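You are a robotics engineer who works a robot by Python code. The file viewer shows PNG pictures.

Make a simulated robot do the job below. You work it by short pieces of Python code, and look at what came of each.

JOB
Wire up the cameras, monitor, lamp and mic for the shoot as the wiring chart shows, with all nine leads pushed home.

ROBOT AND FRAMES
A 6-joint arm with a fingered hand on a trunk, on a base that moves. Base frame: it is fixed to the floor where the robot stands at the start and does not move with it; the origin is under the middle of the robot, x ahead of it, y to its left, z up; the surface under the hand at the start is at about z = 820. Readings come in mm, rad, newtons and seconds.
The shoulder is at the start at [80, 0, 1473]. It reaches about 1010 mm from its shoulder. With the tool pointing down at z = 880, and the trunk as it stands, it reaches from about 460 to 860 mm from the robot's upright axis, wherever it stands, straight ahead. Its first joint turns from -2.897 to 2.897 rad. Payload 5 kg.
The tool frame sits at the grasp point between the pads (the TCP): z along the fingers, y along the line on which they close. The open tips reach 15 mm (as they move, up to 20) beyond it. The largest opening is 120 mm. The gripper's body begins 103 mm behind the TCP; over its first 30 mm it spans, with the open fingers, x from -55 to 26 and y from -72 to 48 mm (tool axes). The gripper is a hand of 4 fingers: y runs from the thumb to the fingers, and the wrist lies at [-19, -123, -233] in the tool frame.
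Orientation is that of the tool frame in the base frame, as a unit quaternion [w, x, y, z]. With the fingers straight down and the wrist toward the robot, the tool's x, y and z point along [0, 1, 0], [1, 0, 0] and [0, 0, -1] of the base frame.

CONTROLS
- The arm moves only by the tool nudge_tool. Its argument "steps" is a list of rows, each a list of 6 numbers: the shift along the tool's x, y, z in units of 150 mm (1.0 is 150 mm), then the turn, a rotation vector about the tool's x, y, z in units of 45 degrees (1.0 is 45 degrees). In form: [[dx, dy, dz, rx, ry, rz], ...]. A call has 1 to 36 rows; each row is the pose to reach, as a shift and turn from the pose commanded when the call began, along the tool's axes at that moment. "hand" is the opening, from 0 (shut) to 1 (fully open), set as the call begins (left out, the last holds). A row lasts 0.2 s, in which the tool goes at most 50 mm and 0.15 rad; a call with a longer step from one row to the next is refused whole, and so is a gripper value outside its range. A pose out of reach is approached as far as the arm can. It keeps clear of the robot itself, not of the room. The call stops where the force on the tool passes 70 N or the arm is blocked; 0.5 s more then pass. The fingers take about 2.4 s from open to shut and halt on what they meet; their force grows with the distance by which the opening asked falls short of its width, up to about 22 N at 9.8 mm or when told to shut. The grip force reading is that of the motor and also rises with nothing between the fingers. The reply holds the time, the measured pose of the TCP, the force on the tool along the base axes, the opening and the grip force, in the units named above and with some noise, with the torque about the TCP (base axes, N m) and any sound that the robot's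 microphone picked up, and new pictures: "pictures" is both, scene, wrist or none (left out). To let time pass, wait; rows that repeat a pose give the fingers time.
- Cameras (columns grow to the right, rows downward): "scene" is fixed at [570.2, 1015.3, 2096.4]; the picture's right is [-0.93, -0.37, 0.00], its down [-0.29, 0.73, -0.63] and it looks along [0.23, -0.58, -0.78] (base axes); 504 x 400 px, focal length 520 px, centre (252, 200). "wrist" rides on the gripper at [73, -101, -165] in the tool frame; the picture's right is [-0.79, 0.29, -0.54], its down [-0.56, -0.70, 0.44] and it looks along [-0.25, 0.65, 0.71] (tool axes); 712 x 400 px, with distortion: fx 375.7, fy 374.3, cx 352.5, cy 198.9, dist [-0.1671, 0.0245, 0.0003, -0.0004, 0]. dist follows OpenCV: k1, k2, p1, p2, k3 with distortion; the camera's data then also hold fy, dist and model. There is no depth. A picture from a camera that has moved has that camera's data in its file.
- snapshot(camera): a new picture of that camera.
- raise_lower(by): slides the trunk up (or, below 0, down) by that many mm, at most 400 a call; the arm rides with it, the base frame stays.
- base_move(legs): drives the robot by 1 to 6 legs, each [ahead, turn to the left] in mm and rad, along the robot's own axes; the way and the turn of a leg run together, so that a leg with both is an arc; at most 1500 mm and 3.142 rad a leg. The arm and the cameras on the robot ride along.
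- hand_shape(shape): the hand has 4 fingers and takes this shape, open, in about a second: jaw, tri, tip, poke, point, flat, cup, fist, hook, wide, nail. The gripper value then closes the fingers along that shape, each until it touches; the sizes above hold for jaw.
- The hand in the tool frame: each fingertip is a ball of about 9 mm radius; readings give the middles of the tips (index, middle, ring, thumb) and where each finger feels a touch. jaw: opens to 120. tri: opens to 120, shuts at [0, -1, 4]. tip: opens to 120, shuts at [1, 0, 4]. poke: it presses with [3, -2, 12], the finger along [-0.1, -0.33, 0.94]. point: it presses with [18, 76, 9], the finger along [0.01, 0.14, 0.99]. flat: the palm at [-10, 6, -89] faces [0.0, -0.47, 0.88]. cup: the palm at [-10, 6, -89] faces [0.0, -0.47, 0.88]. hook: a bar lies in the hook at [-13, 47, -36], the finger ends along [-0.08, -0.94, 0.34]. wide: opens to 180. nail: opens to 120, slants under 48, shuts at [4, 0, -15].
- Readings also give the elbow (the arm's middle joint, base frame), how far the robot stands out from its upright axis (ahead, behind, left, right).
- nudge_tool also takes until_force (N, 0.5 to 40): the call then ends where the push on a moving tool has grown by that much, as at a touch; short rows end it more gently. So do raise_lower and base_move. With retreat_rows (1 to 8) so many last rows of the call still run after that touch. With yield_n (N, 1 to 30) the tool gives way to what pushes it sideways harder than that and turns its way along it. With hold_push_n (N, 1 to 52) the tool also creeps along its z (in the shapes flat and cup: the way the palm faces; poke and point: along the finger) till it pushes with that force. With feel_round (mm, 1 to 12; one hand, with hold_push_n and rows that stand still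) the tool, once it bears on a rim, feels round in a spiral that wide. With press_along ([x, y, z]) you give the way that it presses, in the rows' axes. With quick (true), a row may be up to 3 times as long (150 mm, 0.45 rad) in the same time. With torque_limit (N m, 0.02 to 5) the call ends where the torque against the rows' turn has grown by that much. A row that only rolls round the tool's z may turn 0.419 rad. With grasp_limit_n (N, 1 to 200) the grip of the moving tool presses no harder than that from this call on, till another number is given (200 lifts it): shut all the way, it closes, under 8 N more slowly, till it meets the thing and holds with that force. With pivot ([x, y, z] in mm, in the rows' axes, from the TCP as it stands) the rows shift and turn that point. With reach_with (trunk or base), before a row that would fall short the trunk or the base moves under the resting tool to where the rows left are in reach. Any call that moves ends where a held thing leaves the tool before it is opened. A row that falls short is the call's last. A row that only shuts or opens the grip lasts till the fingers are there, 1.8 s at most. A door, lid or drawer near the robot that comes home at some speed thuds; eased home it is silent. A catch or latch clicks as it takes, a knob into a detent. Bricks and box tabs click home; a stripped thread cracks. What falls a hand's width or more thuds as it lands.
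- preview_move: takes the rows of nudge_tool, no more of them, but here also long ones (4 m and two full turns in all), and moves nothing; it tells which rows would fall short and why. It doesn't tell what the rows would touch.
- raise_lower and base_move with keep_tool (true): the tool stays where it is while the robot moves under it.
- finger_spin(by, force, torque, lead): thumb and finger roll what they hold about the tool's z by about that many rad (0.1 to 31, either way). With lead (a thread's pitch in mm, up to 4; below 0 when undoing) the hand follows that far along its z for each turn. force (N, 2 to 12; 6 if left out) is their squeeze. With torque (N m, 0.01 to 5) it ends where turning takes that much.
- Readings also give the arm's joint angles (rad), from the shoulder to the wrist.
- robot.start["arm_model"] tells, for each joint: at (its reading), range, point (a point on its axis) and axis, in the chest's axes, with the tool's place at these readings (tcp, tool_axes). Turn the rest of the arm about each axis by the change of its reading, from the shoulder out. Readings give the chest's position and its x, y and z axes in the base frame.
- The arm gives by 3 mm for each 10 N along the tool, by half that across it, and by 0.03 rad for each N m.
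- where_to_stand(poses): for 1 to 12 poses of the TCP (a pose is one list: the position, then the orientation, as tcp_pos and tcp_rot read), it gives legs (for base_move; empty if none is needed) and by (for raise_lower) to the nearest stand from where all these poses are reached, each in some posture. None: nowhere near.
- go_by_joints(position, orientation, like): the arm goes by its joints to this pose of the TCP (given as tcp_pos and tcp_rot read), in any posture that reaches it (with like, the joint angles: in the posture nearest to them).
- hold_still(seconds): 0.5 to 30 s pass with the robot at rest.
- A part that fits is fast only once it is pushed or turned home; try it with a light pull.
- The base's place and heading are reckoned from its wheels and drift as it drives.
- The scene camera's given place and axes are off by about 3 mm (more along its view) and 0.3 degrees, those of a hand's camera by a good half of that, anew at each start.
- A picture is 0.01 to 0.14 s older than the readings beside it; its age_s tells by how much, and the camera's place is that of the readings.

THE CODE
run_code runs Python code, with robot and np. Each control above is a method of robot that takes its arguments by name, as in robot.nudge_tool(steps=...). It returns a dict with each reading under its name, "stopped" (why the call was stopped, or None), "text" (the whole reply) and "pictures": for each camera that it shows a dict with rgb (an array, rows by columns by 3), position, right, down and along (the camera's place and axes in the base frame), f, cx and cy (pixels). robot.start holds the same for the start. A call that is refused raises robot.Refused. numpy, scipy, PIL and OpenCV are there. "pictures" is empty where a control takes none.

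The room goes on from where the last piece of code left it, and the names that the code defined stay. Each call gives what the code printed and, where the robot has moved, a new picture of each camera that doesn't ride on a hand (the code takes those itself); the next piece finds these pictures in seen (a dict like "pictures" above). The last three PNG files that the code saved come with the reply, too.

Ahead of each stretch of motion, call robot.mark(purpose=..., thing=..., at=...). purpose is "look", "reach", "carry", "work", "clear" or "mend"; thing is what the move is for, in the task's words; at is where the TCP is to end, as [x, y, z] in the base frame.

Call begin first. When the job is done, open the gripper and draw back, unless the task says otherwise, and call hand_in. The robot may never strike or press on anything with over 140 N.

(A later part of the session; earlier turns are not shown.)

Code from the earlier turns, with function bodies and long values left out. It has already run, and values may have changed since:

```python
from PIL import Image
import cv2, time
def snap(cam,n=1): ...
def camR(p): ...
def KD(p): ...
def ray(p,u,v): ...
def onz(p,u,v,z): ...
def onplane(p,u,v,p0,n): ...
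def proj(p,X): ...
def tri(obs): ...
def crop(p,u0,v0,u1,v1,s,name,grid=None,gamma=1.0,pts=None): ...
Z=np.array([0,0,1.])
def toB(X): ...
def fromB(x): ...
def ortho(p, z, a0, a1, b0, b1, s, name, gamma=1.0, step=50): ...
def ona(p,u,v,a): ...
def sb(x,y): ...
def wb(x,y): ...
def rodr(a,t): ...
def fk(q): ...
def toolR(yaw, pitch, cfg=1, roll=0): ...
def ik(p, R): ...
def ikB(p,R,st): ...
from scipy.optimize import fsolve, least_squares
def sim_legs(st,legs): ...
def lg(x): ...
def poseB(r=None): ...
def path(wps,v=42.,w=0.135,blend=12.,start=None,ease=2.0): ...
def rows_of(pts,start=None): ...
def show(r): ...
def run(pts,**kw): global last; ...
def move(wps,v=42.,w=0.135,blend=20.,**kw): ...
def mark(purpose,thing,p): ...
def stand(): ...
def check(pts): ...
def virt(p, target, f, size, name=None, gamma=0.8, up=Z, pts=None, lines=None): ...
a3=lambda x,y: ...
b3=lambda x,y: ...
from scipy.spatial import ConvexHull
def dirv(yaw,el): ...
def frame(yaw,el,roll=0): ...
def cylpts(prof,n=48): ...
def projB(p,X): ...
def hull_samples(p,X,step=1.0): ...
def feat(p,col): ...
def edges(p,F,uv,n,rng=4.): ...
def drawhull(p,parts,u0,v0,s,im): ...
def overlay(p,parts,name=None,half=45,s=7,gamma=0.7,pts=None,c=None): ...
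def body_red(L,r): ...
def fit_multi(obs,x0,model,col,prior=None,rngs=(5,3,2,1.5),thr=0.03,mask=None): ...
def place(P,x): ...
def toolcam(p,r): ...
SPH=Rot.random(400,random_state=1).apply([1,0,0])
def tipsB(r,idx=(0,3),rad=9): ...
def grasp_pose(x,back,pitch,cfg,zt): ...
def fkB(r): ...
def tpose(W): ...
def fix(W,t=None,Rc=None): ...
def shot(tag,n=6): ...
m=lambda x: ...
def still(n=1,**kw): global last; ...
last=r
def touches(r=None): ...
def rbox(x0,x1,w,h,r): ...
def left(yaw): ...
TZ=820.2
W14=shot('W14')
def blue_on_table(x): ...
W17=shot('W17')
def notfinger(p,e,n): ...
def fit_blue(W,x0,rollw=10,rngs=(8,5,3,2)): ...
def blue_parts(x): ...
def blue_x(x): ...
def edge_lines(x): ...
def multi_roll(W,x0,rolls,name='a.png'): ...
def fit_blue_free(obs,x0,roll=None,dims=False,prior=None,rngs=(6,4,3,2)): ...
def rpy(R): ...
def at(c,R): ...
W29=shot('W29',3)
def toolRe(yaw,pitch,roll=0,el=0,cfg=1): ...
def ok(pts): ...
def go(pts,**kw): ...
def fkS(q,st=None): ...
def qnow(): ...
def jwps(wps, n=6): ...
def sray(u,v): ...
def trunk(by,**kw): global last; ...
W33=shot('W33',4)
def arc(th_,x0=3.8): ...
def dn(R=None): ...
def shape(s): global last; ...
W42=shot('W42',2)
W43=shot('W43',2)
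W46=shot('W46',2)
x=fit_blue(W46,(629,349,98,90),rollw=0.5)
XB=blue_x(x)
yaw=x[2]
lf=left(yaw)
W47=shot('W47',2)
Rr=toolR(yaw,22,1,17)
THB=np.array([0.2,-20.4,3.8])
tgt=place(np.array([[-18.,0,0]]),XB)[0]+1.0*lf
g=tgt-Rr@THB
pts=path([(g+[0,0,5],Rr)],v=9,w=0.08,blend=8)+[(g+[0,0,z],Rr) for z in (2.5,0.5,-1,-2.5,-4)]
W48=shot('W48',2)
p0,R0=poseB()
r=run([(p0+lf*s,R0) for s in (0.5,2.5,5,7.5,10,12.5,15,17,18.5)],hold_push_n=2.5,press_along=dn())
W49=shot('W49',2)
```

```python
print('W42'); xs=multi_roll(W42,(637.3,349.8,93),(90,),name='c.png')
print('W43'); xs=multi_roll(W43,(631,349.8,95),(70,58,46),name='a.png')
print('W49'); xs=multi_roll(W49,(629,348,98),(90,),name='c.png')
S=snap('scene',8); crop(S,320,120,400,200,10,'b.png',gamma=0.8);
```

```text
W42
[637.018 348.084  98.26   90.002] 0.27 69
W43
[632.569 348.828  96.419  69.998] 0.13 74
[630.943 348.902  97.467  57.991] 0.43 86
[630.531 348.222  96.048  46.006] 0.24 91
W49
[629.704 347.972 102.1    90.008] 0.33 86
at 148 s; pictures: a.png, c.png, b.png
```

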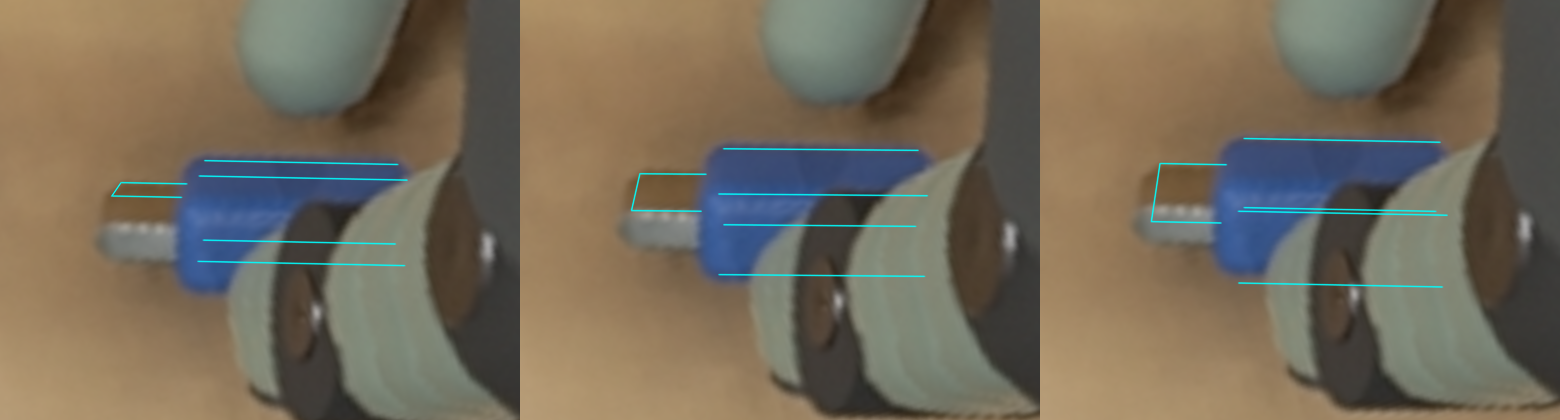

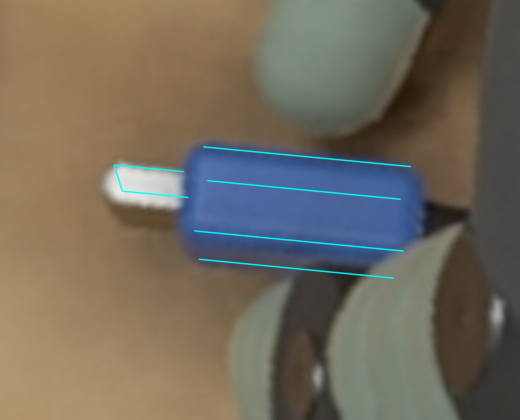

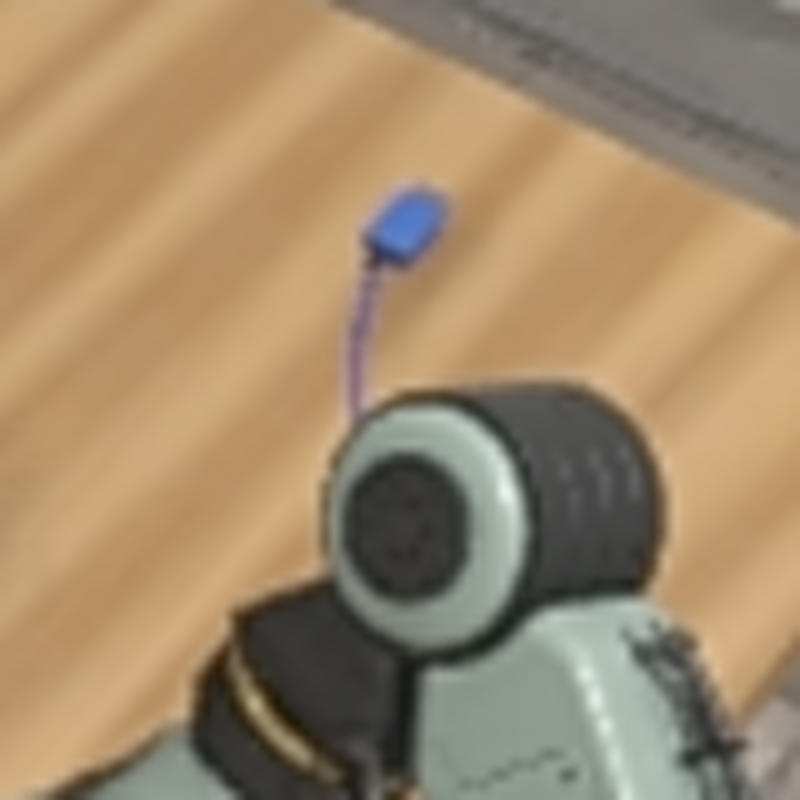

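```python
def roll_center(thd,s0,Wd=18.8,H=11.,r=9.3):
    t=np.radians(thd); u=np.array([-np.sin(t),np.cos(t)]); v=np.array([np.cos(t),np.sin(t)])
    tc=(H-s0)/r
    if t<=tc: return (Wd+r)*u+(s0+r*t)*v
    return Wd*u+H*v+r*np.array([-np.sin(tc),np.cos(tc)])
XB=xs[0]; yaw=XB[3]; lf=left(yaw); Rr=toolR(yaw,22,1,17)
tgt=place(np.array([[-18.,0,0]]),XB)[0]+0.8*lf; tgt[2]=TZ+18.8+9.4; g=tgt-Rr@THB
p0,R0=poseB()
pts=path([(p0+[0,0,8],R0),(g+[0,0,4],Rr)],v=9,w=0.08,blend=8)+[(g+[0,0,z],Rr) for z in (2,0.5,-1,-2.5,-4)]
r=run(pts,until_force=2.0); print(touches(),poseB()[0]+poseB()[1]@THB,tgt)
p0,R0=poseB(); c_0=roll_center(0,5)
pts=[]
for t in (2,10,20,30,38,45,52,58,64):
    d=roll_center(t,5)-c_0; pts.append((p0-lf*d[0]+Z*(d[1]-1.5),R0))
print(np.array([roll_center(t,5)-c_0 for t in (10,20,30,38,45,52,58,64)]))
r=run(pts); print(touches(),poseB()[0]-p0,poseB()[0]+poseB()[1]@THB)
W50=shot('W50',2); crop(W50,280,210,410,340,6,'a.png',gamma=0.75);
```

```text
t 150.9 p [652.4 332.9 845.2] F [0.1 0.  1. ] w 22.9 gf 0.0 stop stopped in row 9: the force on the tool changed by as much as was asked; the commanded pose now lies on the row's line, as far along as the tool got
   | touch: [-, -, -, [-3.0, -17.9, 10.3]]
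   | stopped in row 9: the force on the tool changed by as much as was asked; the commanded pose now lies on the row's line, as far along as the tool got
[None, None, None, array([632.4, 329.8, 840.2])] [631.98  330.169 847.862] [632.695 330.204 848.4  ]
[[ -3.357   0.723]
 [ -6.862   1.126]
 [-10.503   1.17 ]
 [-13.499   0.918]
 [-16.108   0.403]
 [-18.635  -0.427]
 [-20.707  -1.378]
 [-22.668  -2.541]]
t 152.9 p [631.6 327.6 839.6] F [ 0.8 -0.1  1.1] w 23.4 gf 0.1 stop None
   | touch: [[-4.5, 19.0, 13.0], -, -, -]
[array([645.3, 331.4, 820.9]), None, None, None] [-20.742  -5.291  -5.6  ] [611.23  324.91  842.232]
at 153 s; pictures: scene, a.png
```

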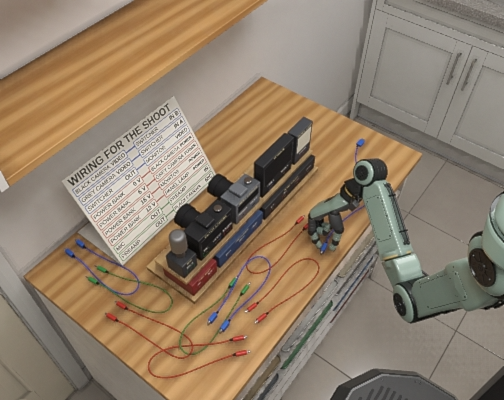

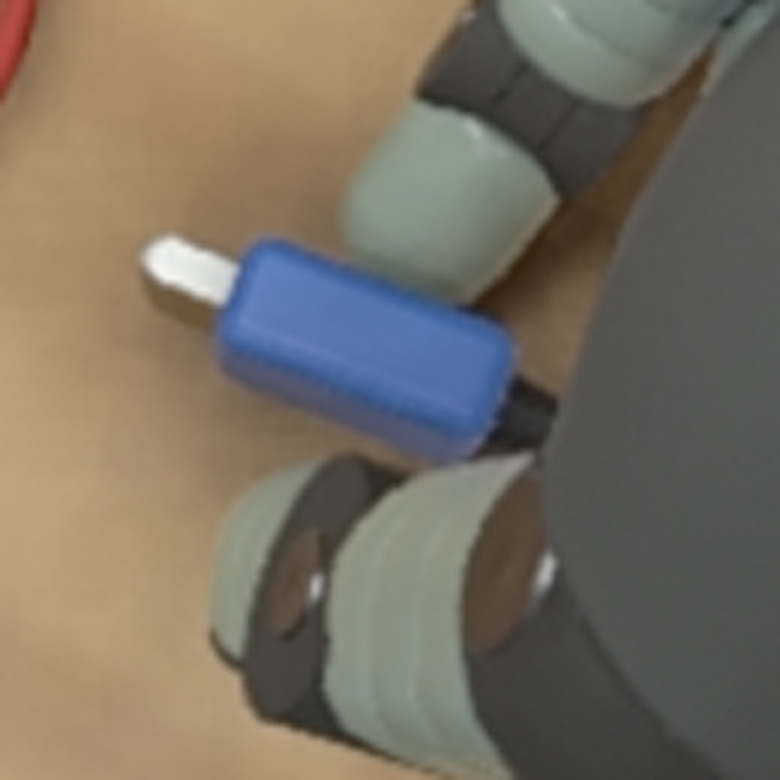

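```python
p0,R0=poseB()
plugF=np.array([706.3,284.6,825.7,-100.5,0]); PIN=np.array([3.7,-0.6,-15.4])
g,Rg=grasp_pose(plugF,19,45,-1,TZ+11)
mark('reach','red lead in front of the power bank, first plug',g)
r=go(path([(p0+[5,0,30],R0),((690,310,895),toolR(-95,15,-1))],v=30,w=0.12,blend=15))
shape('nail')
pts=path([(g+[-3,0,40],Rg)],v=12,w=0.08,blend=15)
r=go(pts,hand=0.2); print(r['fingertips'])
W51=shot('W51',4); crop(W51,0,0,712,400,2,'a.png',gamma=0.75)
RL,RR=28.0,5.55
def fit_round(W,x0,col='red',z=None,rngs=(8,5,3,2),body=None):
    body=body_red(RL,RR) if body is None else body; z=TZ+5.4 if z is None else z
    mod=lambda x:place(body,[x[0],x[1],z,x[2],0]); best=None
    for da,db in ((0,0),(-5,0),(5,0),(0,5),(0,-5)):
        try: x,e,D=fit_multi([W],np.array(x0,float)+[da,db,0],mod,col,rngs=rngs,mask=notfinger)
        except Exception: continue
        sc=len(D[0][1])/(e+.2)
        if best is None or sc>best[0]: best=(sc,x,e,len(D[0][1]))
    x=best[1]; print(x,round(best[2],2),best[3]); return np.array([x[0],x[1],z,x[2],0])
xF=fit_round(W51,(706,284.6,-100)); xR=fit_round(W51,(745,274,-93))
overlay(W51,[place(body_red(RL,RR),xF),place(body_red(RL,RR),xR)],'b.png',half=70,s=5);
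```

```text
PREVIEW would fall short: row 2 (row 2: joint 5 at its end (1 is at the shoulder); short by 5.0 mm and 0.0 rad; another posture of the arm reaches the last pose; with reach_with the robot looks for a place from which the rows are in reach)
n 9 qmin [ 0.36  0.09  1.83 -0.07 -2.02 -0.4 ] qmax [ 0.66  0.27  2.18  0.54 -1.58 -0.34] nan 0 maxstep 0.11
Traceback (most recent call last):
  File "code72", line 6, in <module>
    r=go(path([(p0+[5,0,30],R0),((690,310,895),toolR(-95,15,-1))],v=30,w=0.12,blend=15))
  File "code46", line 7, in go
    if not ok(pts): check(pts); raise RuntimeError('not in reach')
                                ^^^^^^^^^^^^^^^^^^^^^^^^^^^^^^^^^^
RuntimeError: not in reach
at 153 s; pictures: scene
```

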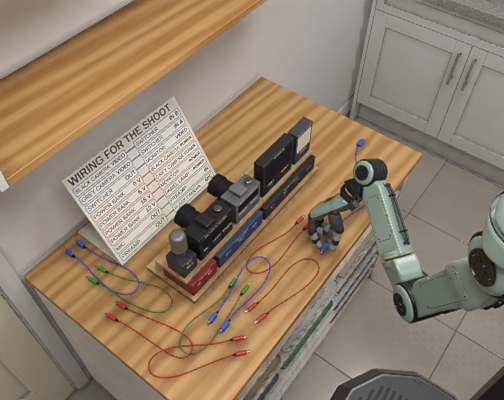

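```python
print(last['joint angles'])
trunk(100)
r=go(path([((690,310,900),toolR(-95,15,-1))],v=30,w=0.12,blend=15))
shape('nail')
pts=path([(g+[-3,0,40],Rg)],v=12,w=0.08,blend=15)
r=go(pts,hand=0.2); print(r['fingertips'])
W51=shot('W51',4); crop(W51,0,0,712,400,2,'a.png',gamma=0.75)
RL,RR=28.0,5.55
def fit_round(W,x0,col='red',z=None,rngs=(8,5,3,2),body=None):
    body=body_red(RL,RR) if body is None else body; z=TZ+5.4 if z is None else z
    mod=lambda x:place(body,[x[0],x[1],z,x[2],0]); best=None
    for da,db in ((0,0),(-5,0),(5,0),(0,5),(0,-5)):
        try: x,e,D=fit_multi([W],np.array(x0,float)+[da,db,0],mod,col,rngs=rngs,mask=notfinger)
        except Exception: continue
        sc=len(D[0][1])/(e+.2)
        if best is None or sc>best[0]: best=(sc,x,e,len(D[0][1]))
    x=best[1]; print(x,round(best[2],2),best[3]); return np.array([x[0],x[1],z,x[2],0])
xF=fit_round(W51,(706,284.6,-100)); xR=fit_round(W51,(745,274,-93))
overlay(W51,[place(body_red(RL,RR),xF),place(body_red(RL,RR),xR)],'b.png',half=70,s=5);
```

```text
[0.663, 0.236, 0.0, 1.815, 0.541, -1.974, -0.412]
t 154.6 p [631.2 327.  940.2] F [ 1.1  0.2 -0.5] w 23.5 gf 0.0 stop None
t 156.7 p [688.6 309.2 897.9] F [0.2 0.3 0. ] w 23.5 gf 0.0 stop None
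t 157.6 p [688.8 309.  897.6] F [0.3 0.1 0. ] w 112.8 gf 0.0 stop None
t 160.1 p [706.8 292.2 864.3] F [-0.4  0.7  0.8] w 24.8 gf 0.1 stop None
[[4.7, 21.2, -15.5], [-11.6, -4.9, -55.5], [-33.4, -7.6, -66.0], [2.2, -22.8, -16.9]]
[715.997 280.137 -93.732] 0.07 96
[745.1   276.346 -94.645] 0.05 93
at 160 s; pictures: scene, a.png, b.png
```

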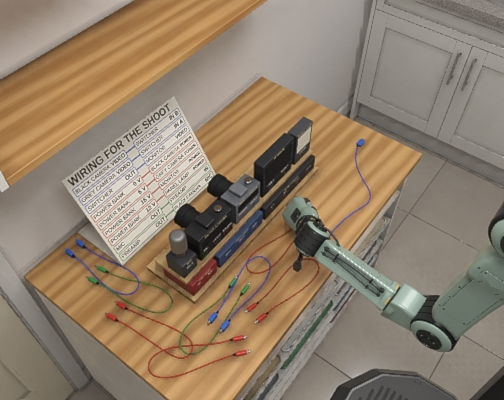

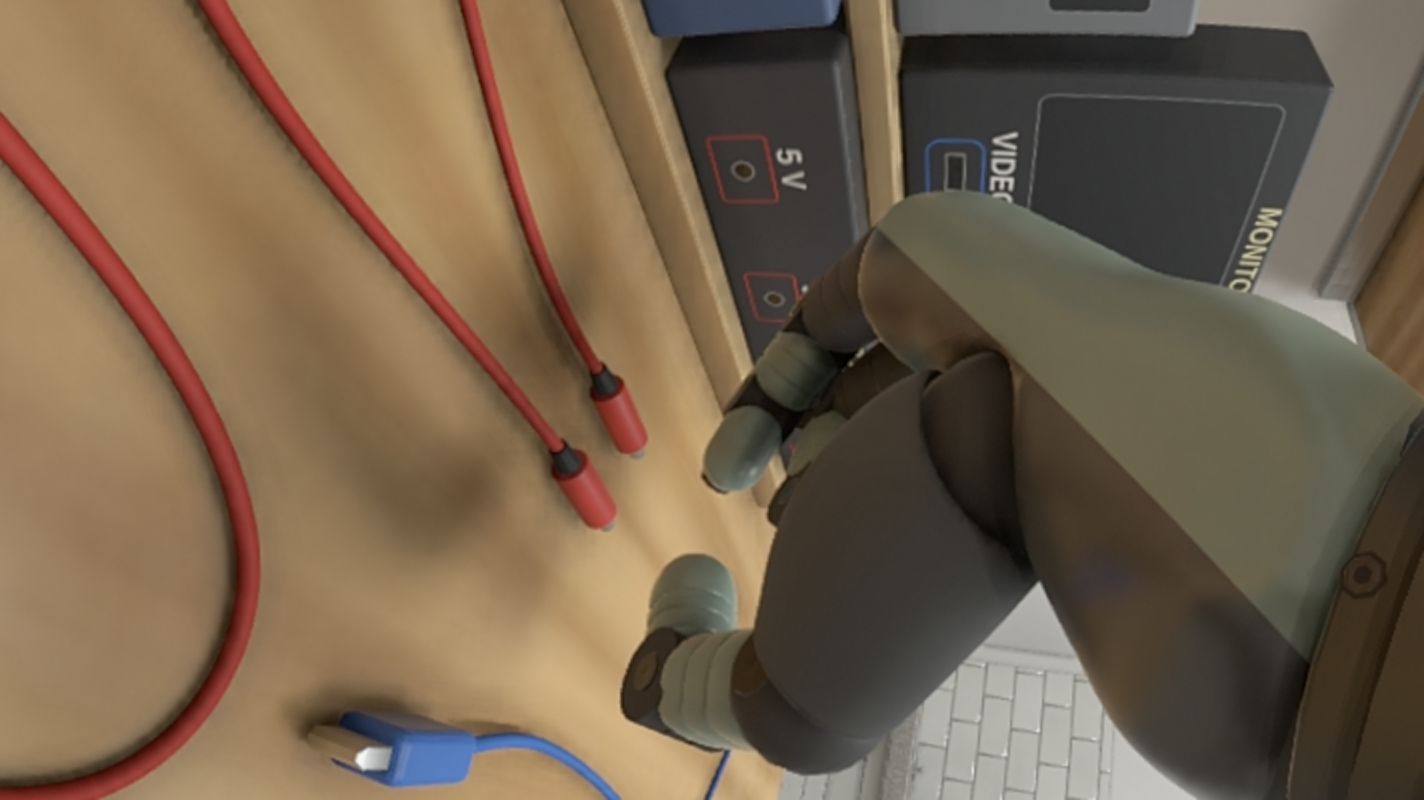

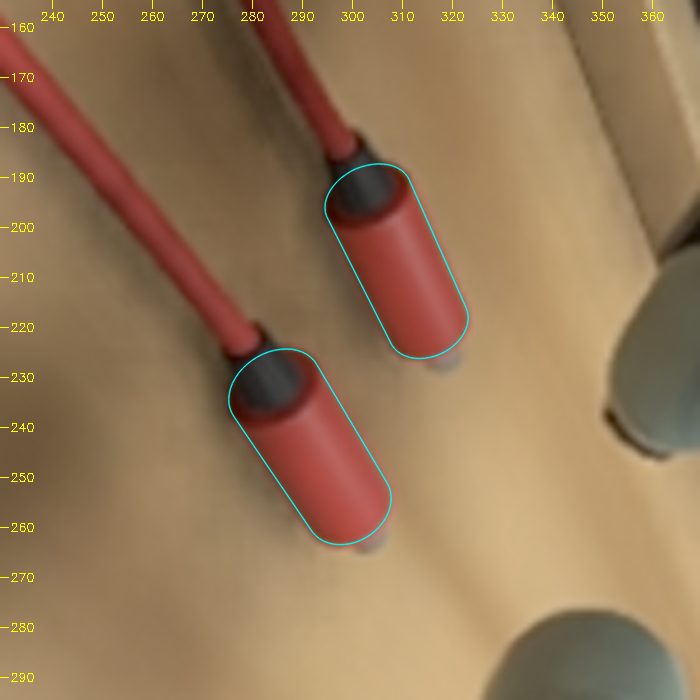

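```python
IDX=np.array([4.7,21.2,-15.5]); lf=left(xF[3])   # left of the plug = toward the rack
Rg=toolR(xF[3]-5,45,-1)
c=xF[:3]-18*dirv(xF[3],0)+14*lf; c[2]=TZ+16; g=c-Rg@IDX
pts=path([(g+[0,0,14],Rg),(g,Rg)],v=16,w=0.1,blend=10)+[(g-lf*s+[0,0,z],Rg) for s,z in ((5,0),(13,0),(21,-1),(26,-2))]
r=run(pts); print(touches())
W52=shot('W52',3)
x=fit_round(W52,(692,280,-103)); overlay(W52,[place(body_red(RL,RR),x)]+tipsB(last),'b.png',half=70,s=6);
```

```text
t 162.2 p [679.5 287.3 827.1] F [ 0.4 -0.7 -0.1] w 24.8 gf 0.1 stop None
[]
[687.344 283.071 -95.98 ] 0.18 103
at 162 s; pictures: scene, b.png
```

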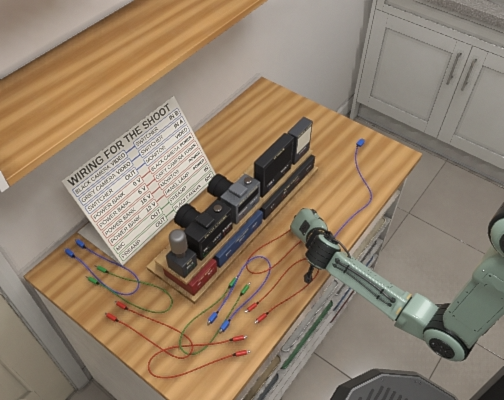

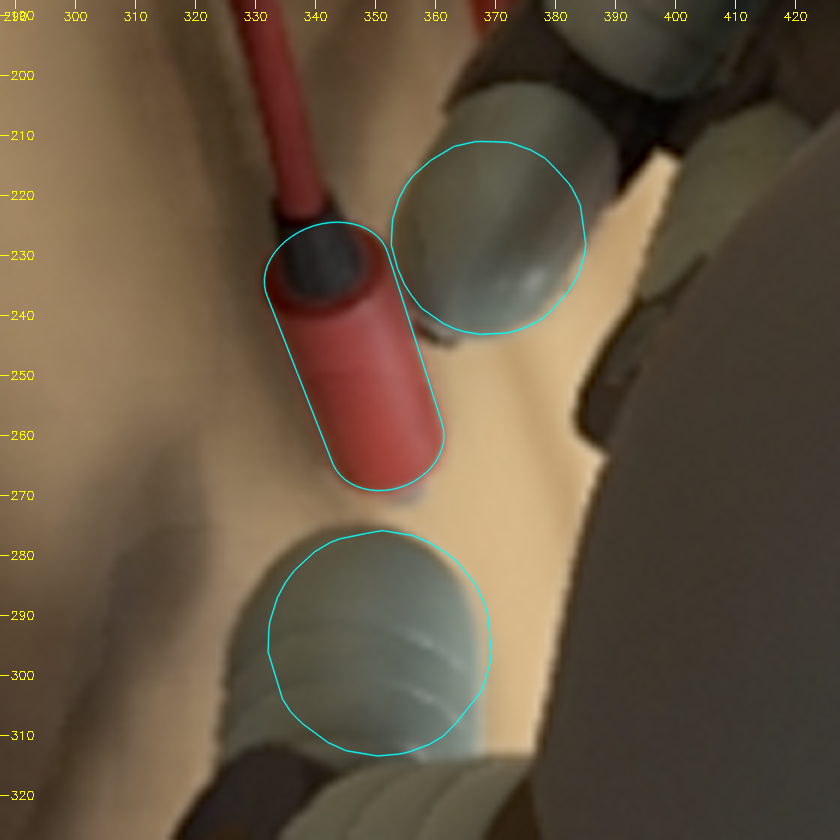

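```python
PIN=np.array([3.5,-0.8,-16.0])
g,Rg=grasp_pose(x,18.5,45,-1,TZ+11)
r=run([(g+[0,0,z],Rg) for z in (2.5,1,-0.5,-2,-3.5,-5)],until_force=3.0); print(touches(),poseB()[0]+poseB()[1]@PIN)
r=still(1,hand=0.0,grasp_limit_n=5,hold_push_n=3,press_along=dn()); print(touches(),r['fingertips'],r.get('touch'),poseB()[0]+poseB()[1]@PIN)
W53=shot('W53',3); crop(W53,290,190,430,330,6,'a.png',gamma=0.7);
```

```text
t 163.8 p [690.3 285.4 821.3] F [-0.7  0.5  1.5] w 24.4 gf 0.1 stop stopped in row 4: the force on the tool changed by as much as was asked; the commanded pose now lies on the row's line, as far along as the tool got
   | touch: [[8.8, 15.8, -4.7], -, -, -]
   | stopped in row 4: the force on the tool changed by as much as was asked; the commanded pose now lies on the row's line, as far along as the tool got
[array([707. , 293.2, 818.3]), None, None, None] [690.978 299.239 830.065]
t 165.5 p [691.1 288.1 822.1] F [ 1.3 -0.7  3.9] w 5.0 gf 5.2 stop None
   | touch: [[8.6, 3.7, -8.0], -, -, [4.0, -7.7, -11.2]]
[array([696. , 299.4, 821.6]), None, None, array([684.6, 299.6, 827.1])] [[6.9, 10.0, -14.0], [-10.9, -5.3, -60.7], [-33.4, -8.4, -71.0], [2.8, -15.2, -15.8]] [[8.6, 3.7, -8.0], None, None, [4.0, -7.7, -11.2]] [691.737 301.953 830.87 ]
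at 165 s; pictures: scene, a.png
```

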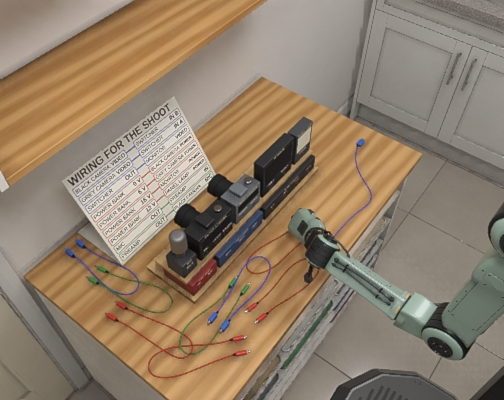

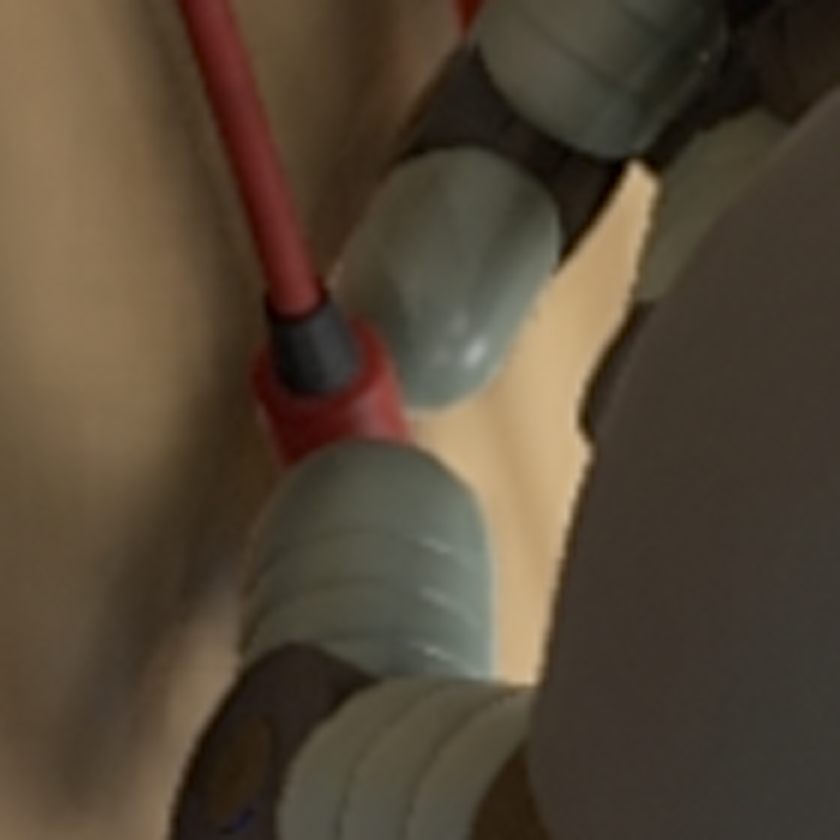

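```python
p0,R0=poseB()
mark('carry','red lead to the power bank 15 V',(790,134,850))
r=run([(p0+[0,0,z],R0) for z in (4,10,18,26,32)]); print(touches(),r['fingertips'],r.get('touch'))
W54=shot('W54',6); crop(W54,290,190,430,330,6,'a.png',gamma=0.7);
```

```text
t 166.9 p [689.9 285.7 854.8] F [ 0.3 -0.3 -1. ] w 4.0 gf 3.4 stop None
   | touch: [[5.3, 2.6, -6.8], -, -, [4.7, -8.6, -7.2]]
[array([693.4, 293.9, 855.8]), None, None, array([682.2, 295. , 856.5])] [[4.4, 9.7, -13.5], [-10.9, -4.1, -64.2], [-32.9, -7.0, -72.8], [3.6, -14.2, -15.8]] [[5.3, 2.6, -6.8], None, None, [4.7, -8.6, -7.2]]
at 167 s; pictures: scene, a.png
```

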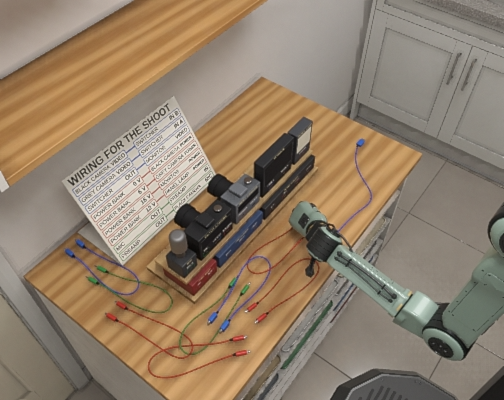

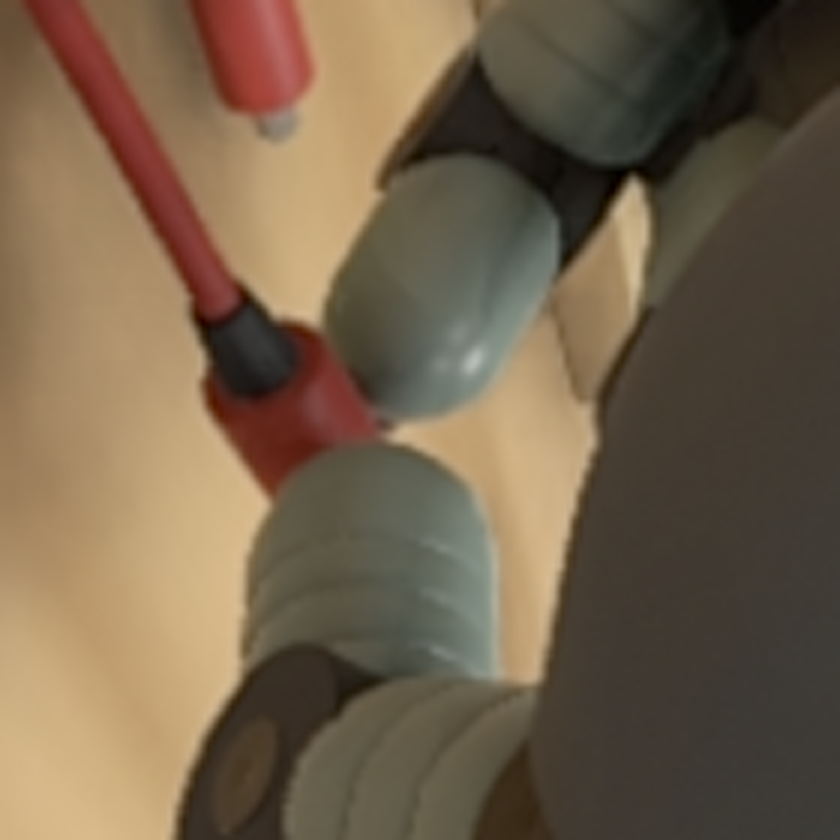

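```python
def featR(p): return -np.sqrt(p['f32'][...,0]+10)/10     # high inside dark parts
def fit_parts(W,x0,parts,prior=None,rngs=(5,3,2,1.5),fs=0.3):
    # parts: list of (model(x)->pts, feature image, threshold, mask(W,e,n,x) or None, weight)
    x=np.array(x0,float)
    for rng in rngs:
        D=[]
        for mod,F,thr,mask,wt in parts:
            X=mod(x); i,j,t,n=hull_samples(W,X); uv=projB(W,X[i]*(1-t[:,None])+X[j]*t[:,None])
            off,g=edges(W,F,uv,n,rng); e=uv+n*off[:,None]; ok_=(g>thr)&(np.abs(off)<rng-0.2)
            if mask is not None: ok_&=mask(W,e,n,x)&mask(W,uv,n,x)
            D.append((mod,i[ok_],j[ok_],t[ok_],n[ok_],e[ok_],wt))
        def res(x):
            r=[]
            for mod,i,j,t,n,e,wt in D:
                if len(i): X=mod(x); r.append(wt*((projB(W,X[i]*(1-t[:,None])+X[j]*t[:,None])-e)*n).sum(1))
            if prior: r.append(np.array(prior(x),float))
            return np.concatenate(r)
        s=least_squares(res,x,loss='soft_l1',f_scale=fs); x=s.x
    cov=np.linalg.pinv(s.jac.T@s.jac)*0.3**2*3
    return x,float(np.median(np.abs(s.fun))),D,np.sqrt(np.diag(cov))
def thumbmask(W,margin=2.5):
    r=W['r']; p,R=poseB(r); c=p+R@np.array(r['fingertips'][3]); ax=R@np.array([0,-0.95,-0.3]) if r['shape']=='nail' else R@np.array([0,-0.45,-0.9])
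    P=np.concatenate([c+9.8*SPH,c+ax*22+11*SPH]); uv=projB(W,P); H=ConvexHull(uv)
    return lambda e:(e@H.equations[:,:2].T+H.equations[:,2]).max(1)>margin
def relief(L,r0=3.8,r1=2.5,l=8.): return cylpts([(-L,r0),(-L-l,r1)])
def notcable(L,l=8.):
    def mk(W,e,n,x):
        a,b=projB(W,place(np.array([[-L-l,0,0],[-L-l-12,0,0]]),x[:5])); d=(b-a)/np.linalg.norm(b-a)
        return ~(((e-a)@d>-1)&(np.abs((e-a)@np.array([-d[1],d[0]]))<4.5))
    return mk
for W,xx in ((W51,xF),(W51,xR),(W52,x)):
    y,e,D,sd=fit_parts(W,[3.8,2.5,8],[(lambda y:place(relief(RL,*y),xx),featR(W),0.04,lambda W,e,n,y:notcable(RL)(W,e,n,xx),1)],prior=lambda y:[(y[2]-8)/0.5]); print(y,e,len(D[0][1]))
```

```text
[5.312 2.037 8.   ] 0.17108171849339726 48
[5.294 1.786 8.   ] 0.2590825657250788 43
[3.517 2.914 8.114] 0.16032864997233665 40
at 167 s; pictures: none, as the robot has not moved
```

```python
def featN(p,col='red'):
    im=p['f32']; return -(im.max(2)-im.min(2))/(im.sum(2)+60)
for W,xx in ((W51,xF),(W51,xR),(W52,x)):
    y,e,D,sd=fit_parts(W,[3.8,2.5,8],[(lambda y:place(relief(RL,*y),xx),featN(W),0.015,lambda W,e,n,y:notcable(RL)(W,e,n,xx),1)],prior=lambda y:[(y[2]-8)/0.5],rngs=(2.5,2,1.5)); print(y,e,len(D[0][1]))
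def plug_in_tool(X,r=None):
    p,R=poseB(r); return R.T@(X[:3]-p),R.T@dirv(X[3],X[4])
def fit_held_round(W,X0,col='red',L=RL,rad=RR,rel=(3.7,2.5,8),rngs=(6,4,3,2,1.5),yw=1.0,verbose=True):
    r=W['r']; p,R=poseB(r); tm=thumbmask(W); ft=np.array(r['fingertips']); body=body_red(L,rad)
    ym=(ft[0,1]-8+ft[3,1]+9.6)/2; pin=np.array([(ft[0,0]+ft[3,0])/2,ym,(ft[0,2]+ft[3,2])/2])
    def near(x):
        f,d=plug_in_tool(x,r); s=(pin-f)@d; return f+s*d,s
    def prior(x):
        q,s=near(x); f,d=plug_in_tool(x,r)
        return [(q[1]-ym)/0.6*yw,(np.linalg.norm(q-pin)-5)/4,d[1]/0.15]
    parts=[(lambda x:place(body,x),feat(W,col),0.03,lambda W,e,n,x:tm(e),1),
           (lambda x:place(relief(L,*rel),x),featN(W),0.015,lambda W,e,n,x:tm(e)&notcable(L)(W,e,n,x)&(e[:,0]<380),0.7)]
    x,e,D,sd=fit_parts(W,X0,parts,prior,rngs); q,s=near(x); f,d=plug_in_tool(x,r)
    if verbose: print('plug',x.round(2),'sd',sd.round(2),'res',round(e,2),[len(k[1]) for k in D],'| pinch',round(-s,1),'behind front, axis off pinch',(q-pin).round(1),'dir',d.round(3))
    return x,D
def round_parts(x,L=RL,rad=RR,pl=9.,pr=2.75): return [place(body_red(L,rad),x),place(relief(L,3.7,2.5,8),x),place(cylpts([(0,pr),(pl-1,pr),(pl,pr-1)]),x)]
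p,R=poseB(); c=p+R@np.array([5,-3,-7.5]); X0=np.r_[c+14*dirv(-96,0),-96,5]
XH,D=fit_held_round(W54,X0)
im=overlay(W54,round_parts(XH),None,half=45,s=9); Image.fromarray(im).save('a.png')
XH0,D=fit_held_round(W53,np.r_[688,283,826,-96,0])
```

```text
[3.687 1.887 8.   ] 0.16850588338843356 35
[3.621 1.354 8.   ] 0.1879994979024861 33
[3.782 1.461 8.   ] 0.16979963648693988 40
plug [687.63 278.66 857.56 -95.61  15.77] sd [0.74 0.87 0.89 1.62 1.78] res 0.3 [42, 33] | pinch 18.4 behind front, axis off pinch [ 5.  -0.2  8.8] dir [-0.869  0.007  0.495]
plug [689.44 285.9  822.96 -90.45  -3.1 ] sd [1.37 1.32 0.91 1.97 1.25] res 0.16 [47, 41] | pinch 16.6 behind front, axis off pinch [ 3.9 -1.2  3.6] dir [-0.661  0.097  0.744]
at 167 s; pictures: a.png
```

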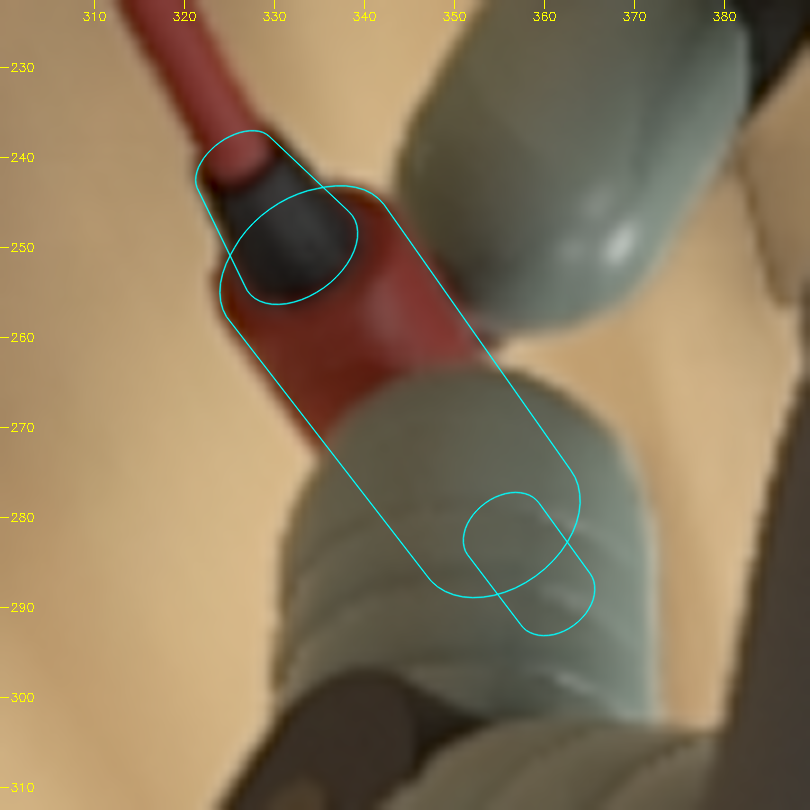

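```python
f,d=plug_in_tool(XH); PQ=f-14*d   # plug middle in the tool
def atq(c,R,Q): return (np.array(c,float)-R@Q,R)
mark('carry','red lead, first plug: turn it toward the rack',(715,175,830))
wps=[atq((655,235,858),toolR(-50,30,-1),PQ),atq((655,175,850),toolR(5,30,-1),PQ),atq((712,172,830),toolR(30,30,-1),PQ)]
pts=path(wps,v=28,w=0.11,blend=20); check(pts)
r=go(pts); print(touches(),r.get('touch'))
W55=shot('W55',2); crop(W55,0,0,712,400,2,'a.png',gamma=0.75);
```

```text
n 23 qmin [ 0.12 -0.14  0.58 -0.73 -1.88 -2.97] qmax [ 0.94  0.75  1.9   0.82 -0.88 -0.1 ] nan 2 maxstep 0.25
PREVIEW would fall short: row 22, 23 (row 22: joint 6 at its end (1 is at the shoulder); short by 7.0 mm and 0.052 rad; the last pose is in reach with the trunk moved by -50.0 mm; with reach_with the robot looks for a place from which the rows are in reach)
n 23 qmin [ 0.12 -0.14  0.58 -0.73 -1.88 -2.97] qmax [ 0.94  0.75  1.9   0.82 -0.88 -0.1 ] nan 2 maxstep 0.25
Traceback (most recent call last):
  File "code79", line 7, in <module>
    r=go(pts); print(touches(),r.get('touch'))
  File "code46", line 7, in go
    if not ok(pts): check(pts); raise RuntimeError('not in reach')
                                ^^^^^^^^^^^^^^^^^^^^^^^^^^^^^^^^^^
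RuntimeError: not in reach
at 167 s; pictures: scene
```

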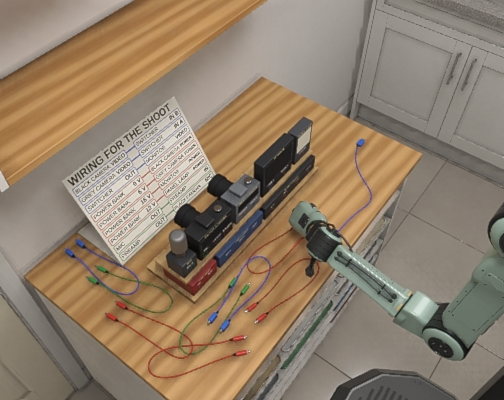

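```python
wps=[atq((645,245,858),toolR(-50,30,-1),PQ),atq((650,195,848),toolR(0,30,-1),PQ),atq((712,192,831),toolR(14,30,-1),PQ)]
pts=path(wps,v=28,w=0.11,blend=20); check(pts)
r=go(pts); print(touches(),r.get('touch'))
W55=shot('W55',2); crop(W55,0,0,712,400,2,'a.png',gamma=0.75);
```

```text
n 20 qmin [ 0.12 -0.15  0.81 -0.73 -1.83 -2.75] qmax [ 0.92  0.61  1.92  0.82 -0.88 -0.1 ] nan 0 maxstep 0.25
t 170.3 p [653.9 213.  850.4] F [0.5 0.9 0.2] w 0.0 gf 3.0 stop stopped in row 16: the held thing left the tool; the commanded pose is now the measured one
   | stopped in row 16: the held thing left the tool; the commanded pose is now the measured one
[] None
at 171 s; pictures: scene, a.png
```

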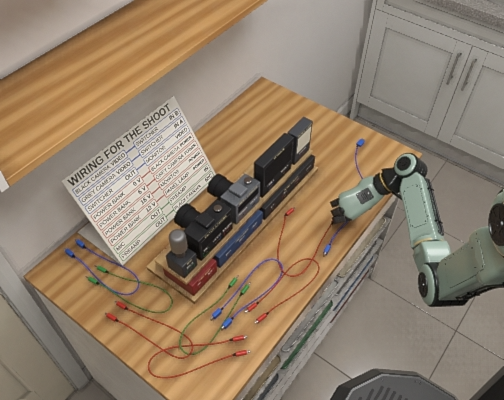

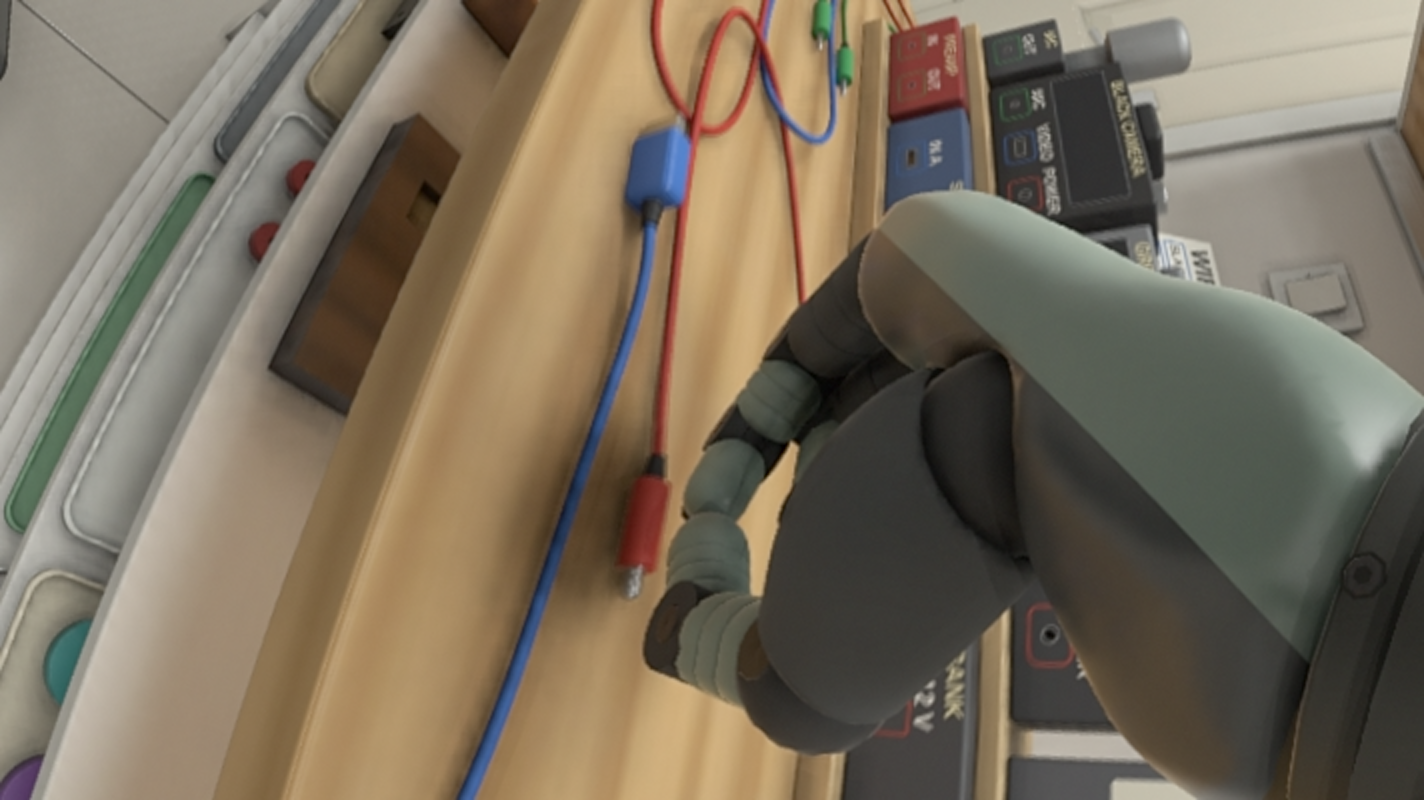

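```python
def rect_a(W,a,b0,b1,z0,z1,s,gamma=None):
    zz=z1-(np.arange(int((z1-z0)*s))+.5)/s; bb=b1-(np.arange(int((b1-b0)*s))+.5)/s
    G=np.stack(np.meshgrid(zz,bb,indexing='ij'),-1).reshape(-1,2); X=fromB(np.c_[np.full(len(G),a),G[:,1],G[:,0]])
    uv=proj(W,X).reshape(len(zz),len(bb),2).astype(np.float32); c=(X-W['position'])@camR(W)
    uv[((c[:,2]<=0)|((c[:,0]**2+c[:,1]**2)>2.4*c[:,2]**2)).reshape(len(zz),len(bb))]=-10
    im=cv2.remap(W['f32'],uv[...,0],uv[...,1],cv2.INTER_CUBIC)
    if gamma:
        im=(255*(np.clip(im,0,255)/255)**gamma).astype(np.uint8).copy()
        for b in range(int(np.ceil(b0/20)*20),int(b1),20):
            x=int((b1-b)*s); cv2.line(im,(x,0),(x,6),(255,255,0),1); cv2.putText(im,str(b),(x-10,16),0,0.33,(255,255,0),1)
    return im
rows=[rect_a(W33,823.3,90,700,835,890,2.6,0.7),rect_a(W17,823.3,90,700,835,890,2.6,0.7),rect_a(W55,823.3,90,700,835,890,2.6,0.7),
      rect_a(W33,848.3,90,700,900,955,2.6,0.7),rect_a(W14,848.3,90,700,900,955,2.6,0.7),rect_a(W55,848.3,90,700,900,955,2.6,0.7),rect_a(W29,848.3,90,700,900,955,2.6,0.7)]
Image.fromarray(np.concatenate(rows,0)).save('a.png')
```

```text
at 171 s; pictures: a.png
```

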